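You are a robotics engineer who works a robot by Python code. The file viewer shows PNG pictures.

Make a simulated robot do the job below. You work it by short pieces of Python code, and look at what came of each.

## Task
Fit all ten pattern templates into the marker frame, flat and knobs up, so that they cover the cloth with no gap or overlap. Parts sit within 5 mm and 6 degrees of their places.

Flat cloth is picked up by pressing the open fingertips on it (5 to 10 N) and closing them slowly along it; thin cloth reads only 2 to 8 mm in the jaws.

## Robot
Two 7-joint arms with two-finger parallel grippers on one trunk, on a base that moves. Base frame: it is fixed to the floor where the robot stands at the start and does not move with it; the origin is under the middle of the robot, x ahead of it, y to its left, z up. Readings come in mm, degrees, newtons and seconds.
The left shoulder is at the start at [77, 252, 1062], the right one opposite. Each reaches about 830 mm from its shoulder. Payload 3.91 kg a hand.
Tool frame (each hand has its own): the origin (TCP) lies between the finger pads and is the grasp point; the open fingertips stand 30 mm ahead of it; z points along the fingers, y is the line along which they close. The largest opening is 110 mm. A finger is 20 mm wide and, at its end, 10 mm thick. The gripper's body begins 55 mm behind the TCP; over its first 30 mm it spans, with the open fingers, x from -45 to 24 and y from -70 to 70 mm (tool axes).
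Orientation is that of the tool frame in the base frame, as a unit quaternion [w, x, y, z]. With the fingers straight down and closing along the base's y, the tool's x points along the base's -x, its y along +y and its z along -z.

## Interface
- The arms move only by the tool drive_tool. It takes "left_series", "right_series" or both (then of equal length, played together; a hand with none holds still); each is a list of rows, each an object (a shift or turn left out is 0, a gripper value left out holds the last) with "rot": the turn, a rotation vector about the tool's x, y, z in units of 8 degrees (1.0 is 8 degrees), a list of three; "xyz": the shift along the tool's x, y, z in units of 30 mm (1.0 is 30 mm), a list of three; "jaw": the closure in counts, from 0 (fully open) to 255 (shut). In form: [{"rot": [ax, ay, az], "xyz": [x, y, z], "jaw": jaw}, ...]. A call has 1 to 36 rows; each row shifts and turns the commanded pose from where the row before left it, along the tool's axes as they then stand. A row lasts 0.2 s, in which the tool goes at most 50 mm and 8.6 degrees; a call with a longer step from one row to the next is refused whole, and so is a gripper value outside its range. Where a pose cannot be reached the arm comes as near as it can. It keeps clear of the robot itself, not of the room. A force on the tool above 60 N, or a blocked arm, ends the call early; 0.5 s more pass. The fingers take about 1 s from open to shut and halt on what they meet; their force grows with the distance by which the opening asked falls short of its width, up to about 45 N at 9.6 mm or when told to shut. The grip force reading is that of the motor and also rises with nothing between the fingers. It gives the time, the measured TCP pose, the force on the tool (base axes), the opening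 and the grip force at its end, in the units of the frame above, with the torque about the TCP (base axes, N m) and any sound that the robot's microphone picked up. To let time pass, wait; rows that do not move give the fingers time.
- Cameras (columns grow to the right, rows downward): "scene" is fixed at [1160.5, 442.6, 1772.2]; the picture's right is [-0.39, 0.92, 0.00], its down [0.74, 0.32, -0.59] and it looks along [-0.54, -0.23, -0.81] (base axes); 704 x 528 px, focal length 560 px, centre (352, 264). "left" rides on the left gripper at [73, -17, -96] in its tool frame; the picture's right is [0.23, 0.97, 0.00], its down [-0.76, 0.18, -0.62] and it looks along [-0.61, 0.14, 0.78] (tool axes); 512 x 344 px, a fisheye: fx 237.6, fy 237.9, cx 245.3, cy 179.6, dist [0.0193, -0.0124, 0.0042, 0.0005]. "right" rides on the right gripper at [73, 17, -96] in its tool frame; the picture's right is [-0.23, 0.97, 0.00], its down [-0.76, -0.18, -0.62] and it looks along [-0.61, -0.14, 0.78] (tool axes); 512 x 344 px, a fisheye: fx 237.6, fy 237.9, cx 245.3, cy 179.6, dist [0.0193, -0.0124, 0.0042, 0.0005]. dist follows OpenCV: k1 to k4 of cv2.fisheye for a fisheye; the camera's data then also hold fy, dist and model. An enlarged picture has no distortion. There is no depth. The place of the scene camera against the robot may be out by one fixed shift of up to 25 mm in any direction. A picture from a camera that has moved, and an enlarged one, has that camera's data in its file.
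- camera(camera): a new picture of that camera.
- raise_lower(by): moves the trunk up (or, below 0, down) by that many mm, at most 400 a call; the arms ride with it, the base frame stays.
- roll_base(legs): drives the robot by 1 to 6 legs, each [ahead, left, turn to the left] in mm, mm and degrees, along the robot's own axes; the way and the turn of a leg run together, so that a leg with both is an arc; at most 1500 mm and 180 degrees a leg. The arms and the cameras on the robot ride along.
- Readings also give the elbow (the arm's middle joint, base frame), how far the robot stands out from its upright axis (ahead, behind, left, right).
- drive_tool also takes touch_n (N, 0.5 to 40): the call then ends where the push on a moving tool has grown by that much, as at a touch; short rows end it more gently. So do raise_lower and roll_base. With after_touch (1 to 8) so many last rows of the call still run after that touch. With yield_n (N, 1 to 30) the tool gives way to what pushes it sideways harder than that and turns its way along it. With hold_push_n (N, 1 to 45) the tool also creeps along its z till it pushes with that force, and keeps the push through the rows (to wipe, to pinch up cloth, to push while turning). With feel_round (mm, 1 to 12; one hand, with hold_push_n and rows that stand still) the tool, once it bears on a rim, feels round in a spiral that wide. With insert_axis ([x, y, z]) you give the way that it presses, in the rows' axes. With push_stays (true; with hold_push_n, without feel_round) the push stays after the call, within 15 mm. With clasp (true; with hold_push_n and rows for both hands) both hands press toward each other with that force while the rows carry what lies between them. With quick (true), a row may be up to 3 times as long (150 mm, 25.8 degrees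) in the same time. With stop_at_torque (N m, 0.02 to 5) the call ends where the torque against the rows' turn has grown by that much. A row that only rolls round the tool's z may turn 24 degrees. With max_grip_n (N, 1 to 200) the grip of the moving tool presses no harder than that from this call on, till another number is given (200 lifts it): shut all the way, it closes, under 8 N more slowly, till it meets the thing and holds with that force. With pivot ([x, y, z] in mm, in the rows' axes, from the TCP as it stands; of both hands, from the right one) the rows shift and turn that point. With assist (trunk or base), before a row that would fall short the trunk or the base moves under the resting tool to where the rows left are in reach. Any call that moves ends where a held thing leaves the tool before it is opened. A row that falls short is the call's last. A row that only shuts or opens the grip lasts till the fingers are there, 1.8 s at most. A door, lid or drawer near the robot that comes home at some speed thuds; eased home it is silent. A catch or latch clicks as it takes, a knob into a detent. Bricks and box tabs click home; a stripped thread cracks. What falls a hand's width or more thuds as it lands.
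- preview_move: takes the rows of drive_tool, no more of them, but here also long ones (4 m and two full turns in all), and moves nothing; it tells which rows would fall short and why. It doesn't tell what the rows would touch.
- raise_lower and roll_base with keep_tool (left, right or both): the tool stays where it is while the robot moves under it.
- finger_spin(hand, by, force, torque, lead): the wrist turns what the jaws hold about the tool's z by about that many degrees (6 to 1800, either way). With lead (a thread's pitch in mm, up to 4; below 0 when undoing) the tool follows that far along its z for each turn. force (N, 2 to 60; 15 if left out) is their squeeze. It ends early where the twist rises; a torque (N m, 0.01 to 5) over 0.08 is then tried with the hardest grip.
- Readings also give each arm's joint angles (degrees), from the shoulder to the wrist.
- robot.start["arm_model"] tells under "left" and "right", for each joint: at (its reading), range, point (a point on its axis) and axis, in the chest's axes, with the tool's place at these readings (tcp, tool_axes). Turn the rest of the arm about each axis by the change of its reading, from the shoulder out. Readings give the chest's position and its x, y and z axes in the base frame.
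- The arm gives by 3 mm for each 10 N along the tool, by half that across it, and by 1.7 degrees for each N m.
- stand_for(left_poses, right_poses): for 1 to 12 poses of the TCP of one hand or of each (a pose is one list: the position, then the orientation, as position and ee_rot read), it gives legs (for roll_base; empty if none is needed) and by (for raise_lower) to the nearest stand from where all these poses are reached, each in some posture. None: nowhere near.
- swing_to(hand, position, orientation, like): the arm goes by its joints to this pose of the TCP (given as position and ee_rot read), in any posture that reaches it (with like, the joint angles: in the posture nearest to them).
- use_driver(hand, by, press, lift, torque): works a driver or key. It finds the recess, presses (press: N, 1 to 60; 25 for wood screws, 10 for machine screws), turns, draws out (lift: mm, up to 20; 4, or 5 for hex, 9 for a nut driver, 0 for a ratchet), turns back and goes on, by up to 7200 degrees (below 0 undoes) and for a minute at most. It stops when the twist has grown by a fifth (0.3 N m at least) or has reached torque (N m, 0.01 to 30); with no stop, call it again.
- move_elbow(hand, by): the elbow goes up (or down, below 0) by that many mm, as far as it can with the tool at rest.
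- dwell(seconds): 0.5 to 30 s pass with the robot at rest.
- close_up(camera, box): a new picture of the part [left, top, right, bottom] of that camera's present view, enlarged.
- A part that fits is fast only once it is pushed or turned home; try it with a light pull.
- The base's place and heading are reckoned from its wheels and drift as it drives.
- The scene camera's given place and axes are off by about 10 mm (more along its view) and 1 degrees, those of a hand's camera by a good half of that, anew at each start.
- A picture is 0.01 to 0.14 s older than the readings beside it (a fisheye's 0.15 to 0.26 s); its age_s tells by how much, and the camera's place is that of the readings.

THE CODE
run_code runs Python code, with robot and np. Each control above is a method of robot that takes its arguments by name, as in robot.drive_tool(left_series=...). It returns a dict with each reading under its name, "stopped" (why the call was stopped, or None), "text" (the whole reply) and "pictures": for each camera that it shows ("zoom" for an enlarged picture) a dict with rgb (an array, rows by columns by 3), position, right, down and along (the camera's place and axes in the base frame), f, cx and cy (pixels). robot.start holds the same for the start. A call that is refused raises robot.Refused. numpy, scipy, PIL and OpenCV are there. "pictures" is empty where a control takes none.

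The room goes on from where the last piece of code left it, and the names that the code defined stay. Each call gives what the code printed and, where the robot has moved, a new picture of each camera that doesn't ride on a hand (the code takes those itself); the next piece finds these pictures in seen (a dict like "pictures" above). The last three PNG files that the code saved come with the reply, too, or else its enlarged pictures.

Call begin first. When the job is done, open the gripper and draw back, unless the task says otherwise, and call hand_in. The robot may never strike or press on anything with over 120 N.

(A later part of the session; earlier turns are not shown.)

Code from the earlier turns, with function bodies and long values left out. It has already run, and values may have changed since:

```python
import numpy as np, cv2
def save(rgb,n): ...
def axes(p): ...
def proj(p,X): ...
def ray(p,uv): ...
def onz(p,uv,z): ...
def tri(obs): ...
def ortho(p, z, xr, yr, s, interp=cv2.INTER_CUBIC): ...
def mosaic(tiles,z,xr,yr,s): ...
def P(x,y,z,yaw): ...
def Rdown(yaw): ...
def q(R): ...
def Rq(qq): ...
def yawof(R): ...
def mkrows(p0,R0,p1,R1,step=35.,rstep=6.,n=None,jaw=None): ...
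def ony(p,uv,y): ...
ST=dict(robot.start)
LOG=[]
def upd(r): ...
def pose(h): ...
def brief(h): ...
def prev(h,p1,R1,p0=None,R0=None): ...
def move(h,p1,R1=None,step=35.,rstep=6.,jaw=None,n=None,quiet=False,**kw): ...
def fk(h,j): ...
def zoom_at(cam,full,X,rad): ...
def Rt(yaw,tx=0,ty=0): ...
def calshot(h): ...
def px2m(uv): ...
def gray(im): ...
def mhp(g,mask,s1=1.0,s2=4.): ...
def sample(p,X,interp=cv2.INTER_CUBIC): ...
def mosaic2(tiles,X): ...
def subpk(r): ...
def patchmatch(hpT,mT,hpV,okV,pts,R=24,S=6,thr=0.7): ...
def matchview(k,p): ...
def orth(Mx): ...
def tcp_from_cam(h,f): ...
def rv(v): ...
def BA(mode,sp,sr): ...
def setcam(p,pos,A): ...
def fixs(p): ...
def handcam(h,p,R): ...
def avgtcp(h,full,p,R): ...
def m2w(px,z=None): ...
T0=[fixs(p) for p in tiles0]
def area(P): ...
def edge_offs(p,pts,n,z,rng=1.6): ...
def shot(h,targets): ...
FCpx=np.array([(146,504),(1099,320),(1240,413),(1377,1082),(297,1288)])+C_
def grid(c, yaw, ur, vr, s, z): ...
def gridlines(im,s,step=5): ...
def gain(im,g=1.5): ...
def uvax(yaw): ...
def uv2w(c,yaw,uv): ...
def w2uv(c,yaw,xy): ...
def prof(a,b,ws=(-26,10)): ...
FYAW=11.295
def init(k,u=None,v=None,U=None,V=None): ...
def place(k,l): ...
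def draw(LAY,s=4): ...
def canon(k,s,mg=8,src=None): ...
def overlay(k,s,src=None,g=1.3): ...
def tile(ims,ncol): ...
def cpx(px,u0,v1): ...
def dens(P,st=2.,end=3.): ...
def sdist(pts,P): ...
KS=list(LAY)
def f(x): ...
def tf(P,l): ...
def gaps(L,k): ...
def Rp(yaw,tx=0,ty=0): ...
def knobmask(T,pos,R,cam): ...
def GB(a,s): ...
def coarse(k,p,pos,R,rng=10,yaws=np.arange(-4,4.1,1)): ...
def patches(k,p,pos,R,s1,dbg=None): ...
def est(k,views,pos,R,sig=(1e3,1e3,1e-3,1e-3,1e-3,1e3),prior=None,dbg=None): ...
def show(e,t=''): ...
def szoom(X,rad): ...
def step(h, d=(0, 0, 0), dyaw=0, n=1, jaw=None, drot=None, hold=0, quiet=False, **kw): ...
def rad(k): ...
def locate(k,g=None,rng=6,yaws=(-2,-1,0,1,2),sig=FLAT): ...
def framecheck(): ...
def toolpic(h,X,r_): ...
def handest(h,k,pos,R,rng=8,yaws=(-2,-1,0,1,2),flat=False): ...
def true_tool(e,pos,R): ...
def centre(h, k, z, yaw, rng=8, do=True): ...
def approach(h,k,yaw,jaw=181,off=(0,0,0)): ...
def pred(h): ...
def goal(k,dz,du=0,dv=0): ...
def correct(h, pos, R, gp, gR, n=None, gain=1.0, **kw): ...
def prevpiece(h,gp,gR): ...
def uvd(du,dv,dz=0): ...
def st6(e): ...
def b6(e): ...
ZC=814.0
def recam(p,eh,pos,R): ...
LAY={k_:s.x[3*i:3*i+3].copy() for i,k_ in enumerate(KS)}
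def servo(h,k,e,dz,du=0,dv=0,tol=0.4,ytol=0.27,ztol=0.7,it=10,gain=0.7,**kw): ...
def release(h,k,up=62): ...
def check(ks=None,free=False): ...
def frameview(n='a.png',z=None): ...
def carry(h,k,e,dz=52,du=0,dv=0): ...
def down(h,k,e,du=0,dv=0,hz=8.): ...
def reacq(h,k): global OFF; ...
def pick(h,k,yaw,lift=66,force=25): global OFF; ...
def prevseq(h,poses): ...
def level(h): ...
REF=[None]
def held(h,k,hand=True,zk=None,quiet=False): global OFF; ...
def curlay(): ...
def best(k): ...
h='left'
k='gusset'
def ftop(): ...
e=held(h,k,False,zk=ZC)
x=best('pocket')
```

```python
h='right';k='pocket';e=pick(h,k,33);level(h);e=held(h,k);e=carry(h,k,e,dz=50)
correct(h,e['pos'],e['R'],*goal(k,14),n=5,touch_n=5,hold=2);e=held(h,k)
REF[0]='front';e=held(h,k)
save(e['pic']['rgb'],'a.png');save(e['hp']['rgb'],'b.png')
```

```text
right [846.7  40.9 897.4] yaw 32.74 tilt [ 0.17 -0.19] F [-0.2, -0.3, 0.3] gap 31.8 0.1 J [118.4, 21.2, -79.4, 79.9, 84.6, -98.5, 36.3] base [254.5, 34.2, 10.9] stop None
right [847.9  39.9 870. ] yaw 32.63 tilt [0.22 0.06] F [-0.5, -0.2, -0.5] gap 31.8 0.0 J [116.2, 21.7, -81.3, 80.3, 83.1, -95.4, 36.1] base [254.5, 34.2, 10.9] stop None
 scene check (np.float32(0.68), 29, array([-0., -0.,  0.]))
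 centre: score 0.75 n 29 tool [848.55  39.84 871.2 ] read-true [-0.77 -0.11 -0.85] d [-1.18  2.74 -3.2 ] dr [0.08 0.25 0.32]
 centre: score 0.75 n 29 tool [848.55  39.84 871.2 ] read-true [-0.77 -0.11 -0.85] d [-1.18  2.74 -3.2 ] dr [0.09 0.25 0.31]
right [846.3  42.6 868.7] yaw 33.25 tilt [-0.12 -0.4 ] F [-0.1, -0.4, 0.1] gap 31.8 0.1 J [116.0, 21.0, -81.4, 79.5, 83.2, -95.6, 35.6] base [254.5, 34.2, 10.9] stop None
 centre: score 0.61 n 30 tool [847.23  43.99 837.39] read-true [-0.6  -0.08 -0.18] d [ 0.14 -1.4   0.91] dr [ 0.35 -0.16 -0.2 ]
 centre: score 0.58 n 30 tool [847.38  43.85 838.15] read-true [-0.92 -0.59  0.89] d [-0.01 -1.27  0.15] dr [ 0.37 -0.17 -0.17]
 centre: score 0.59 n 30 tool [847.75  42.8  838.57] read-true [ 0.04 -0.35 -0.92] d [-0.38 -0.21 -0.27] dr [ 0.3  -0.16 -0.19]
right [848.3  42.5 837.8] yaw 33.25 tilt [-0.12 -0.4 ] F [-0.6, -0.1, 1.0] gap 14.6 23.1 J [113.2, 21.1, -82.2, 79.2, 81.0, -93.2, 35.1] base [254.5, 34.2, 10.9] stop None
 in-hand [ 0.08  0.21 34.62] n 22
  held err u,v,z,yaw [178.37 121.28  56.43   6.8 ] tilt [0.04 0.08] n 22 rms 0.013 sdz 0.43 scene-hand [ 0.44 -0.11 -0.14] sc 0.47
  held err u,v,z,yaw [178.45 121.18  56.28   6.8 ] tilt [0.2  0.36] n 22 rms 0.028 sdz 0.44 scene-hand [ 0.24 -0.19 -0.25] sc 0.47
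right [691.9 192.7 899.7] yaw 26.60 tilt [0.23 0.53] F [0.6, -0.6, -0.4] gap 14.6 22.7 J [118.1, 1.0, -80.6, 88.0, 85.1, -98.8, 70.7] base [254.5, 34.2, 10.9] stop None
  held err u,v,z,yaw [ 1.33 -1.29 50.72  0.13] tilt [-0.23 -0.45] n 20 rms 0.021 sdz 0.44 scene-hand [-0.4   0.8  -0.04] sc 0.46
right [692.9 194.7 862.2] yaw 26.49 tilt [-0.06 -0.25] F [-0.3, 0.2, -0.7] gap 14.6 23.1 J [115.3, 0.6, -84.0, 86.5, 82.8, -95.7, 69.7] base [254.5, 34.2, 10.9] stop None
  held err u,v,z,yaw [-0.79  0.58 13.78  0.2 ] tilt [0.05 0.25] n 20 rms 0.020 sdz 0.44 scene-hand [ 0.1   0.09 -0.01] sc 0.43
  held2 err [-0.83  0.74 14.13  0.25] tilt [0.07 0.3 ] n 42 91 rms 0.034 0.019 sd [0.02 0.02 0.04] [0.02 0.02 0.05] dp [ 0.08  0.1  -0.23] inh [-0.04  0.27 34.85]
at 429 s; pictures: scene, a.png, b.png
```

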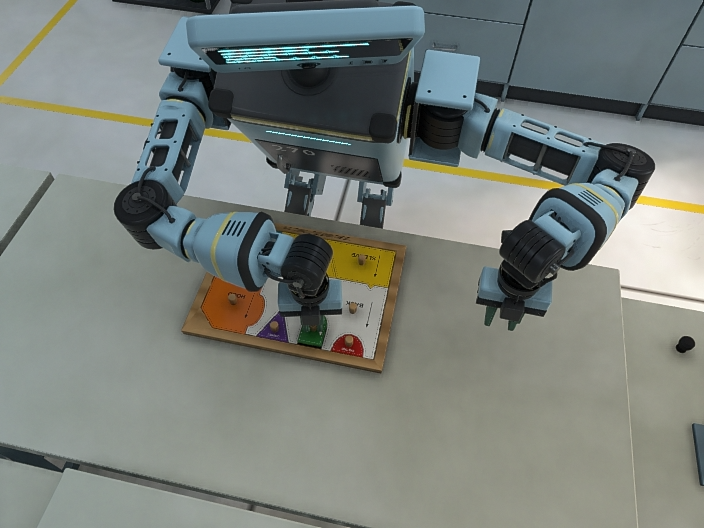

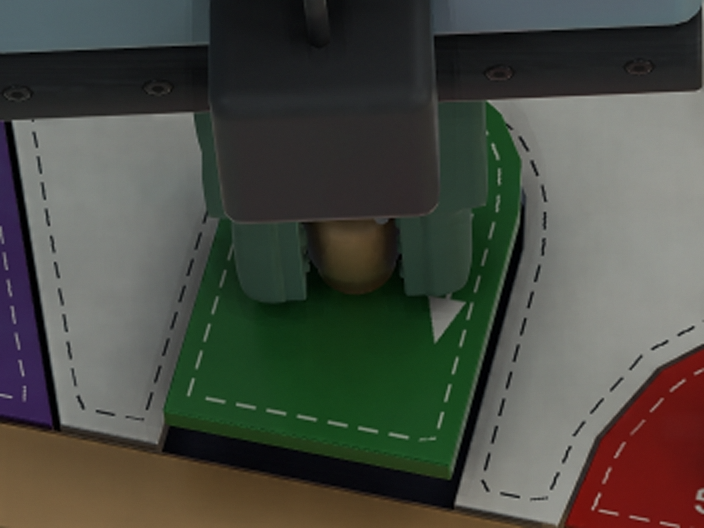

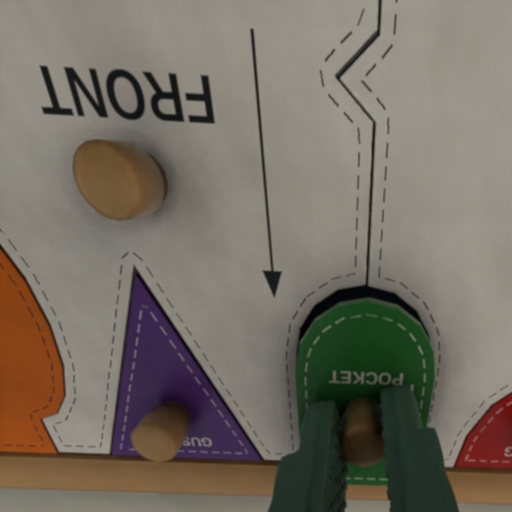

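```python
e=down(h,k,e,du=x[0],dv=x[1]+0.15,hz=7.2)
save(e['pic']['rgb'],'a.png');save(e['hp']['rgb'],'b.png')
```

```text
held2 err [-0.95  0.76  8.48 -0.26] tilt [0.1  0.23] n 42 93 rms 0.035 0.019 sd [0.02 0.02 0.04] [0.02 0.02 0.05] dp [ 0.02  0.01 -0.08] inh [-0.06  0.27 34.92]
   None
   servo [ 0.1   0.78  7.99 -0.39] [ 0.3  -0.24] F [-1.1, -0.1, 0.0] 
   servo [ 0.23 -0.3   7.88 -0.35] [ 0.27 -0.22] F [0.6, -0.3, -1.0] 
   servo [-0.69 -0.52  6.82 -0.02] [-0.36  0.06] F [-0.1, 0.2, 0.2] 
   servo [ 0.72 -0.22  6.74  0.23] [-0.36  0.05] F [-0.2, -0.2, -0.1] 
   servo [0.47 0.69 6.63 0.31] [0.1  0.26] F [-0.7, -0.4, 0.0] 
   servo [ 0.63 -0.24  7.17 -0.05] [ 0.28 -0.18] F [0.2, -0.9, -1.1] 
   servo [-0.61 -0.24  7.46 -0.09] [ 0.2  -0.05] F [0.6, 0.2, -1.0] 
   servo [ 0.19  0.95  7.37 -0.06] [ 0.21 -0.04] F [-0.6, -0.1, 0.1] 
   servo [ 0.43 -0.09  7.13 -0.19] [-0.24 -0.25] F [0.3, 0.0, -0.6] 
right [693.8 194.9 849.4] yaw 26.13 tilt [0.2  0.16] F [0.2, -0.2, 0.6] gap 14.6 23.4 J [113.8, 1.0, -84.7, 87.1, 81.2, -94.5, 70.1] base [254.5, 34.2, 10.9] stop None
  held2 err [-0.4   0.35  0.37 -0.08] tilt [-0.21 -0.21] n 42 91 rms 0.024 0.018 sd [0.02 0.02 0.04] [0.02 0.02 0.04] dp [-0.05  0.03  0.08] inh [ 0.09  0.24 34.52]
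at 441 s; pictures: scene, a.png, b.png
```

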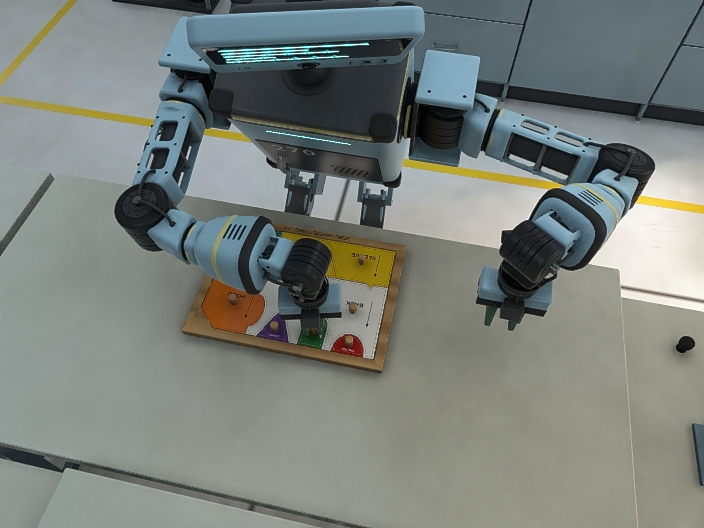

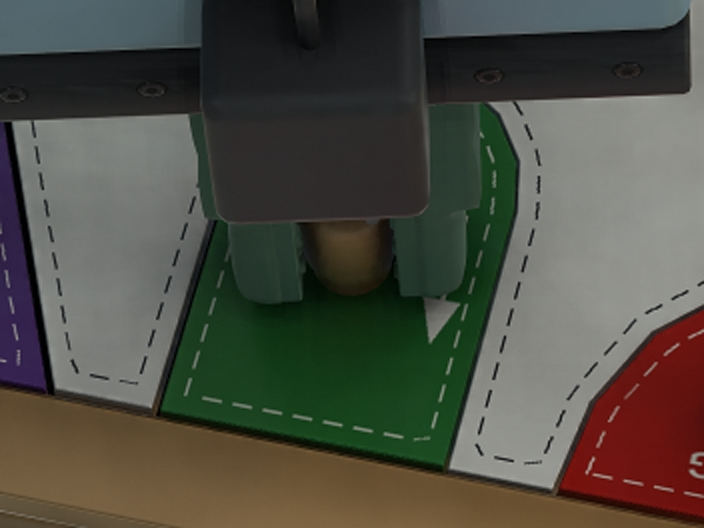

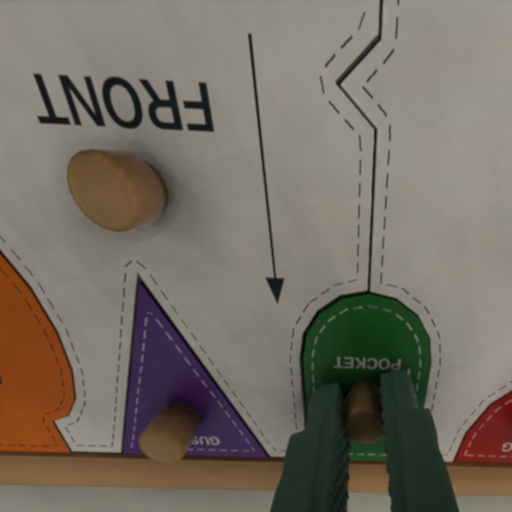

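```python
step(h,(0,0,-0.5),n=1,hold=2);release(h,k,up=70);REF[0]=None
move('right',[680,-260,990],Rt(10),jaw=0);move('left',[570,500,990],Rt(10),jaw=0)
upd(robot.dwell(seconds=2));brief('left');brief('right')
check(free=True);framecheck()
L=curlay()
for j in KS: print(j,'gaps',np.percentile(gaps(L,j),[0,50,100]).round(2))
print([ (l['t'],x_) for l in LOG for x_ in l['text'].split('\n') if any(w in x_.lower() for w in('sound','thud','click','crack','bump'))])
print('max force',max(max(np.linalg.norm(l['left_wrist_force']),np.linalg.norm(l['right_wrist_force'])) for l in LOG))
frameview();save(robot.close_up(camera='scene',box=[170,200,420,388])['pictures']['zoom']['rgb'],'b.png')
```

```text
right [692.7 194.  849.7] yaw 26.13 tilt [0.06 0.25] F [0.4, 0.8, 2.0] gap 14.6 23.3 J [113.8, 1.2, -84.6, 87.2, 81.2, -94.5, 70.1] base [254.5, 34.2, 10.9] stop None
right [693.  193.2 848.7] yaw 26.13 tilt [-0.03  0.11] F [0.9, 0.3, -0.4] gap 30.4 0.0 J [113.7, 1.1, -84.7, 87.0, 81.3, -94.5, 70.0] base [254.5, 34.2, 10.9] stop None
right [ 677.9 -259.8  990.1] yaw 10.10 tilt [0.34 0.03] F [0.5, 0.6, -0.5] gap 109.8 0.1 J [123.5, 80.6, -66.4, 129.6, 106.2, -108.5, 52.6] base [254.5, 34.2, 10.9] stop None
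left [570.8 499.9 989.5] yaw 9.76 tilt [ 0.03 -0.34] F [-0.7, 0.2, 0.4] gap 109.9 0.1 J [120.5, 78.5, -65.2, 119.4, 101.6, -109.9, 41.7] base [254.5, 34.2, 10.9] stop None
left [570.3 499.7 988.3] yaw 9.98 tilt [-0.1  -0.12] F [-0.2, -0.4, 0.0] gap 109.9 0.1 J [120.4, 78.5, -65.3, 119.5, 101.6, -109.9, 41.9] base [254.5, 34.2, 10.9] stop None
right [ 677.5 -259.5  990.2] yaw 10.10 tilt [ 0.35 -0.08] F [-0.9, -0.1, -0.5] gap 109.8 0.0 J [123.5, 80.4, -66.5, 129.6, 106.1, -108.6, 52.8] base [254.5, 34.2, 10.9] stop None
 check sl1 u,v [ 0.22 -0.06] yaw -0.08 n 102 rms 0.016 z -0.04+-0.24 tilt [ 0.01 -0.02]
 check back u,v [0.08 0.28] yaw 0.06 n 122 rms 0.027 z -0.18+-0.18 tilt [0.01 0.02]
 check sl2 u,v [ 0.29 -0.05] yaw -0.22 n 104 rms 0.018 z -0.14+-0.24 tilt [ 0.03 -0.  ]
 check yoke u,v [-0.12  0.08] yaw 0.16 n 71 rms 0.023 z -0.07+-0.39 tilt [-0.02 -0.04]
 check facing u,v [0.08 0.12] yaw -0.10 n 20 rms 0.008 z 0.19+-1.58 tilt [-0.04 -0.12]
 check front u,v [-0.    0.01] yaw -0.07 n 141 rms 0.018 z -0.01+-0.18 tilt [ 0.03 -0.  ]
 check hood u,v [0.25 0.62] yaw -0.15 n 97 rms 0.018 z -0.16+-0.25 tilt [ 0.01 -0.01]
 check collar u,v [ 0.17 -0.15] yaw -0.18 n 62 rms 0.013 z -0.03+-0.49 tilt [ 0.01 -0.  ]
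 check gusset u,v [0.35 0.55] yaw -0.04 n 25 rms 0.006 z 0.08+-1.49 tilt [-0.01 -0.01]
 check pocket u,v [0.46 0.41] yaw -0.16 n 33 rms 0.008 z 0.15+-1.01 tilt [-0.02 -0.01]
frame [([-0.31, 0.67], 0.47), ([1.92, 0.84], 0.4), ([-0.31, -0.35], 0.42), ([2.73, 1.36], 0.55)]
back gaps [0.55 1.14 1.83]
sl1 gaps [0.92 1.32 1.54]
yoke gaps [-0.02  1.2   1.82]
sl2 gaps [0.55 1.07 1.54]
hood gaps [0.35 0.97 1.98]
collar gaps [0.04 1.35 1.97]
front gaps [0.41 1.1  1.75]
pocket gaps [0.67 0.79 1.83]
gusset gaps [0.53 1.09 1.64]
facing gaps [0.65 0.84 1.51]
[]
max force 6.586349520030045
at 451 s; pictures: scene, a.png, b.png
```

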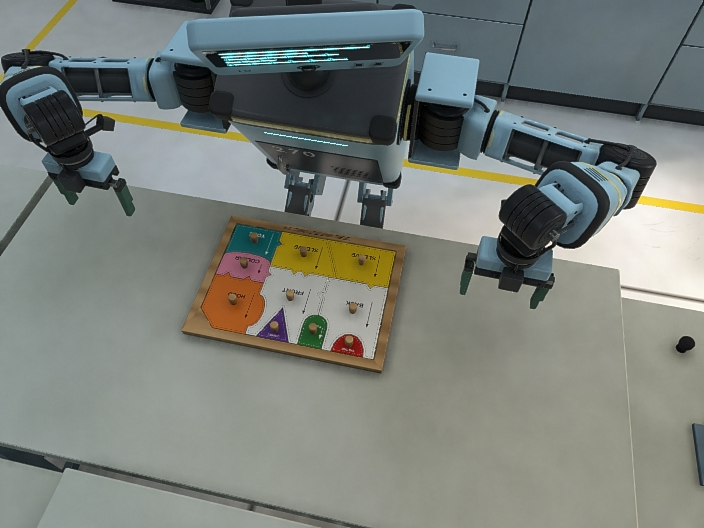

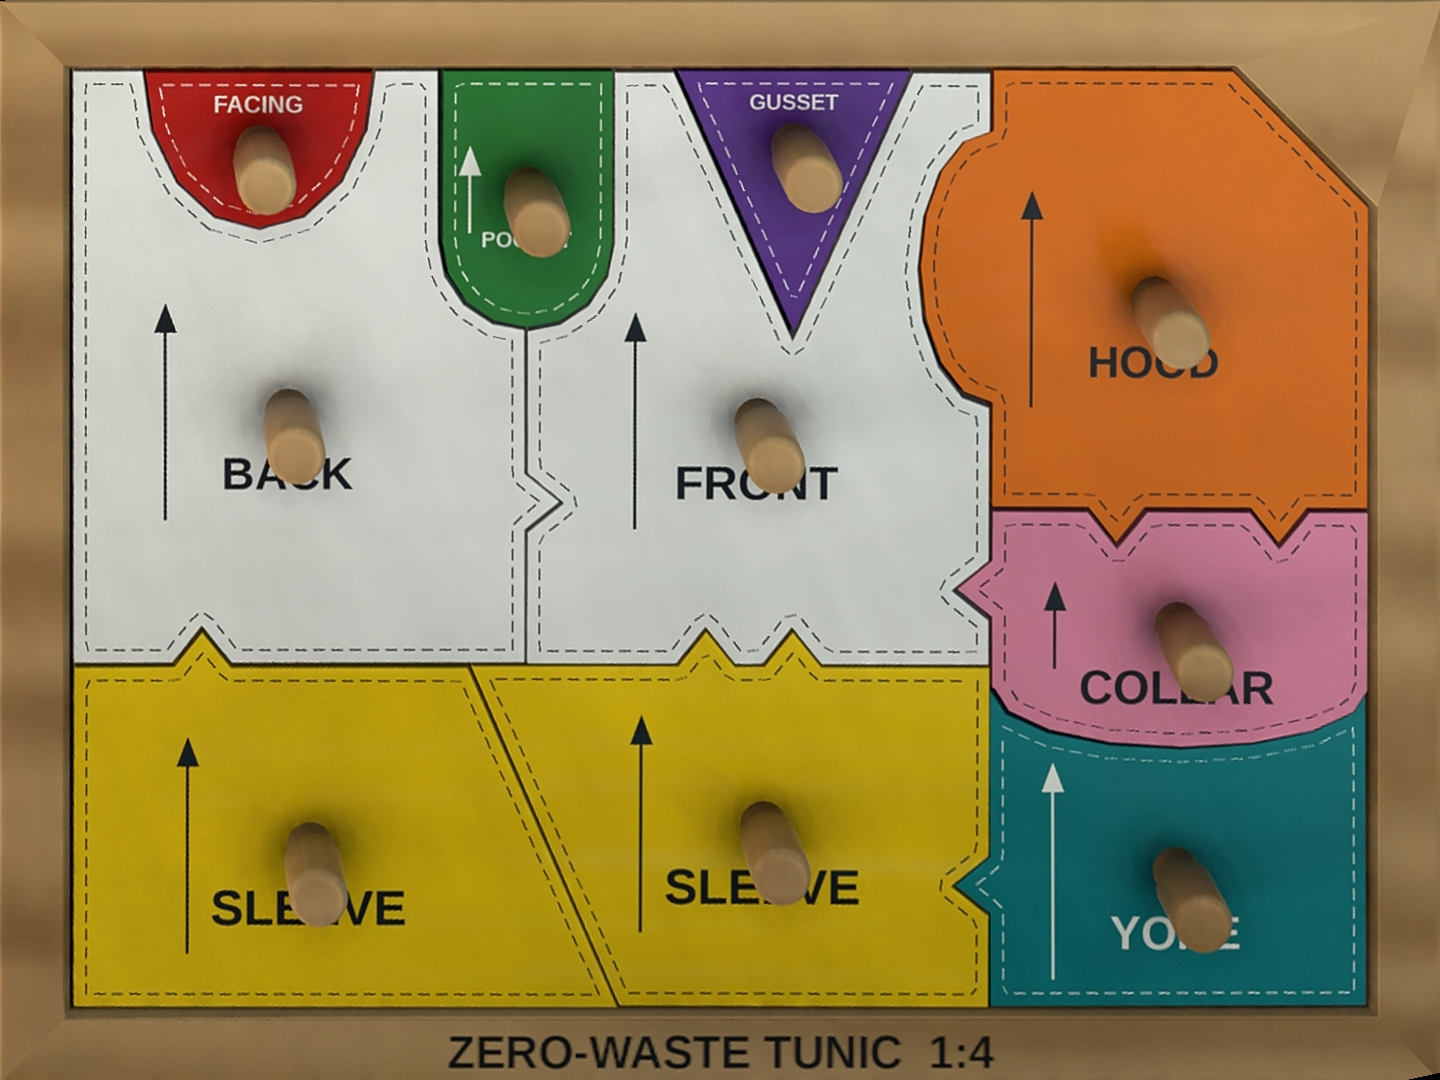

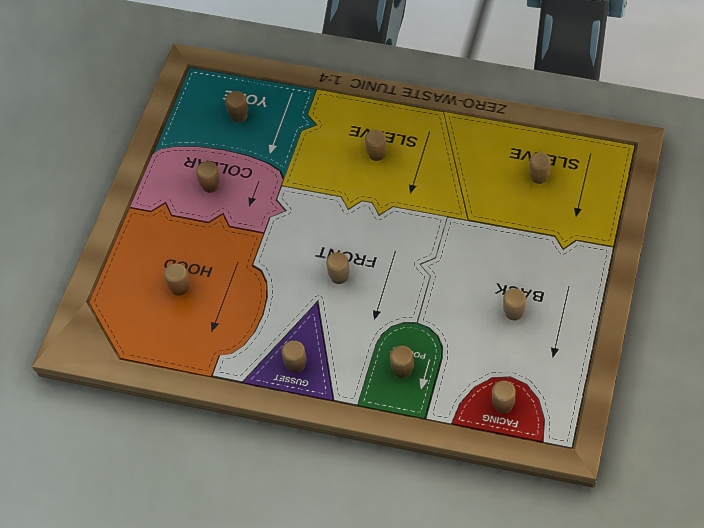

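```python
c0=m2w((FCpx[3]+FCpx[4])/2,815.3)
for u in(-55,55):
    c=np.r_[uv2w(c0,FYAW,[u,-9.5]),815.3]
    a=gray(mosaic2(T0,grid(c,FYAW,(-22,22),(-6,6),4,815.3)));b=gray(sample(szoom(c,60),grid(c,FYAW,(-26,26),(-10,10),4,815.3))[0])
    s=subpk(cv2.matchTemplate(mhp(b,b*0+1),mhp(a,a*0+1),cv2.TM_CCOEFF_NORMED));print(u,((s[0]-16)/4).round(2),round(float(s[1]),2))
save(robot.camera(camera='scene')['pictures']['scene']['rgb'],'a.png')
```

```text
-55 [0.02 0.01] 0.99
55 [0.04 0.01] 0.99
at 451 s; pictures: a.png
```

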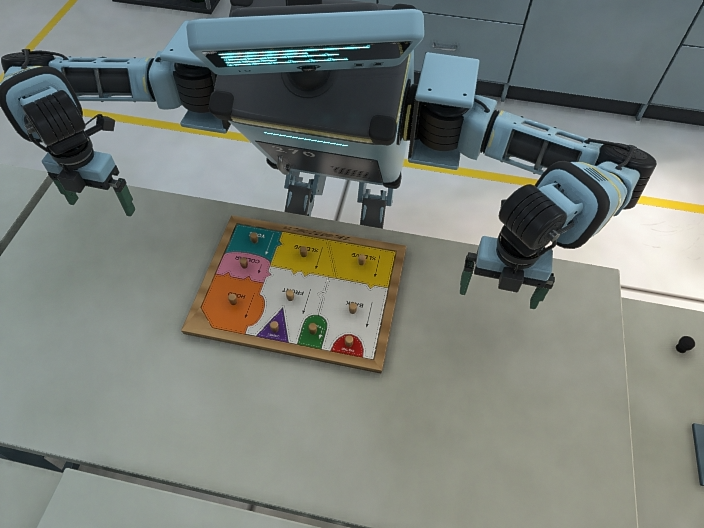

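Request:
hand_in()

```text
Handed in.
```

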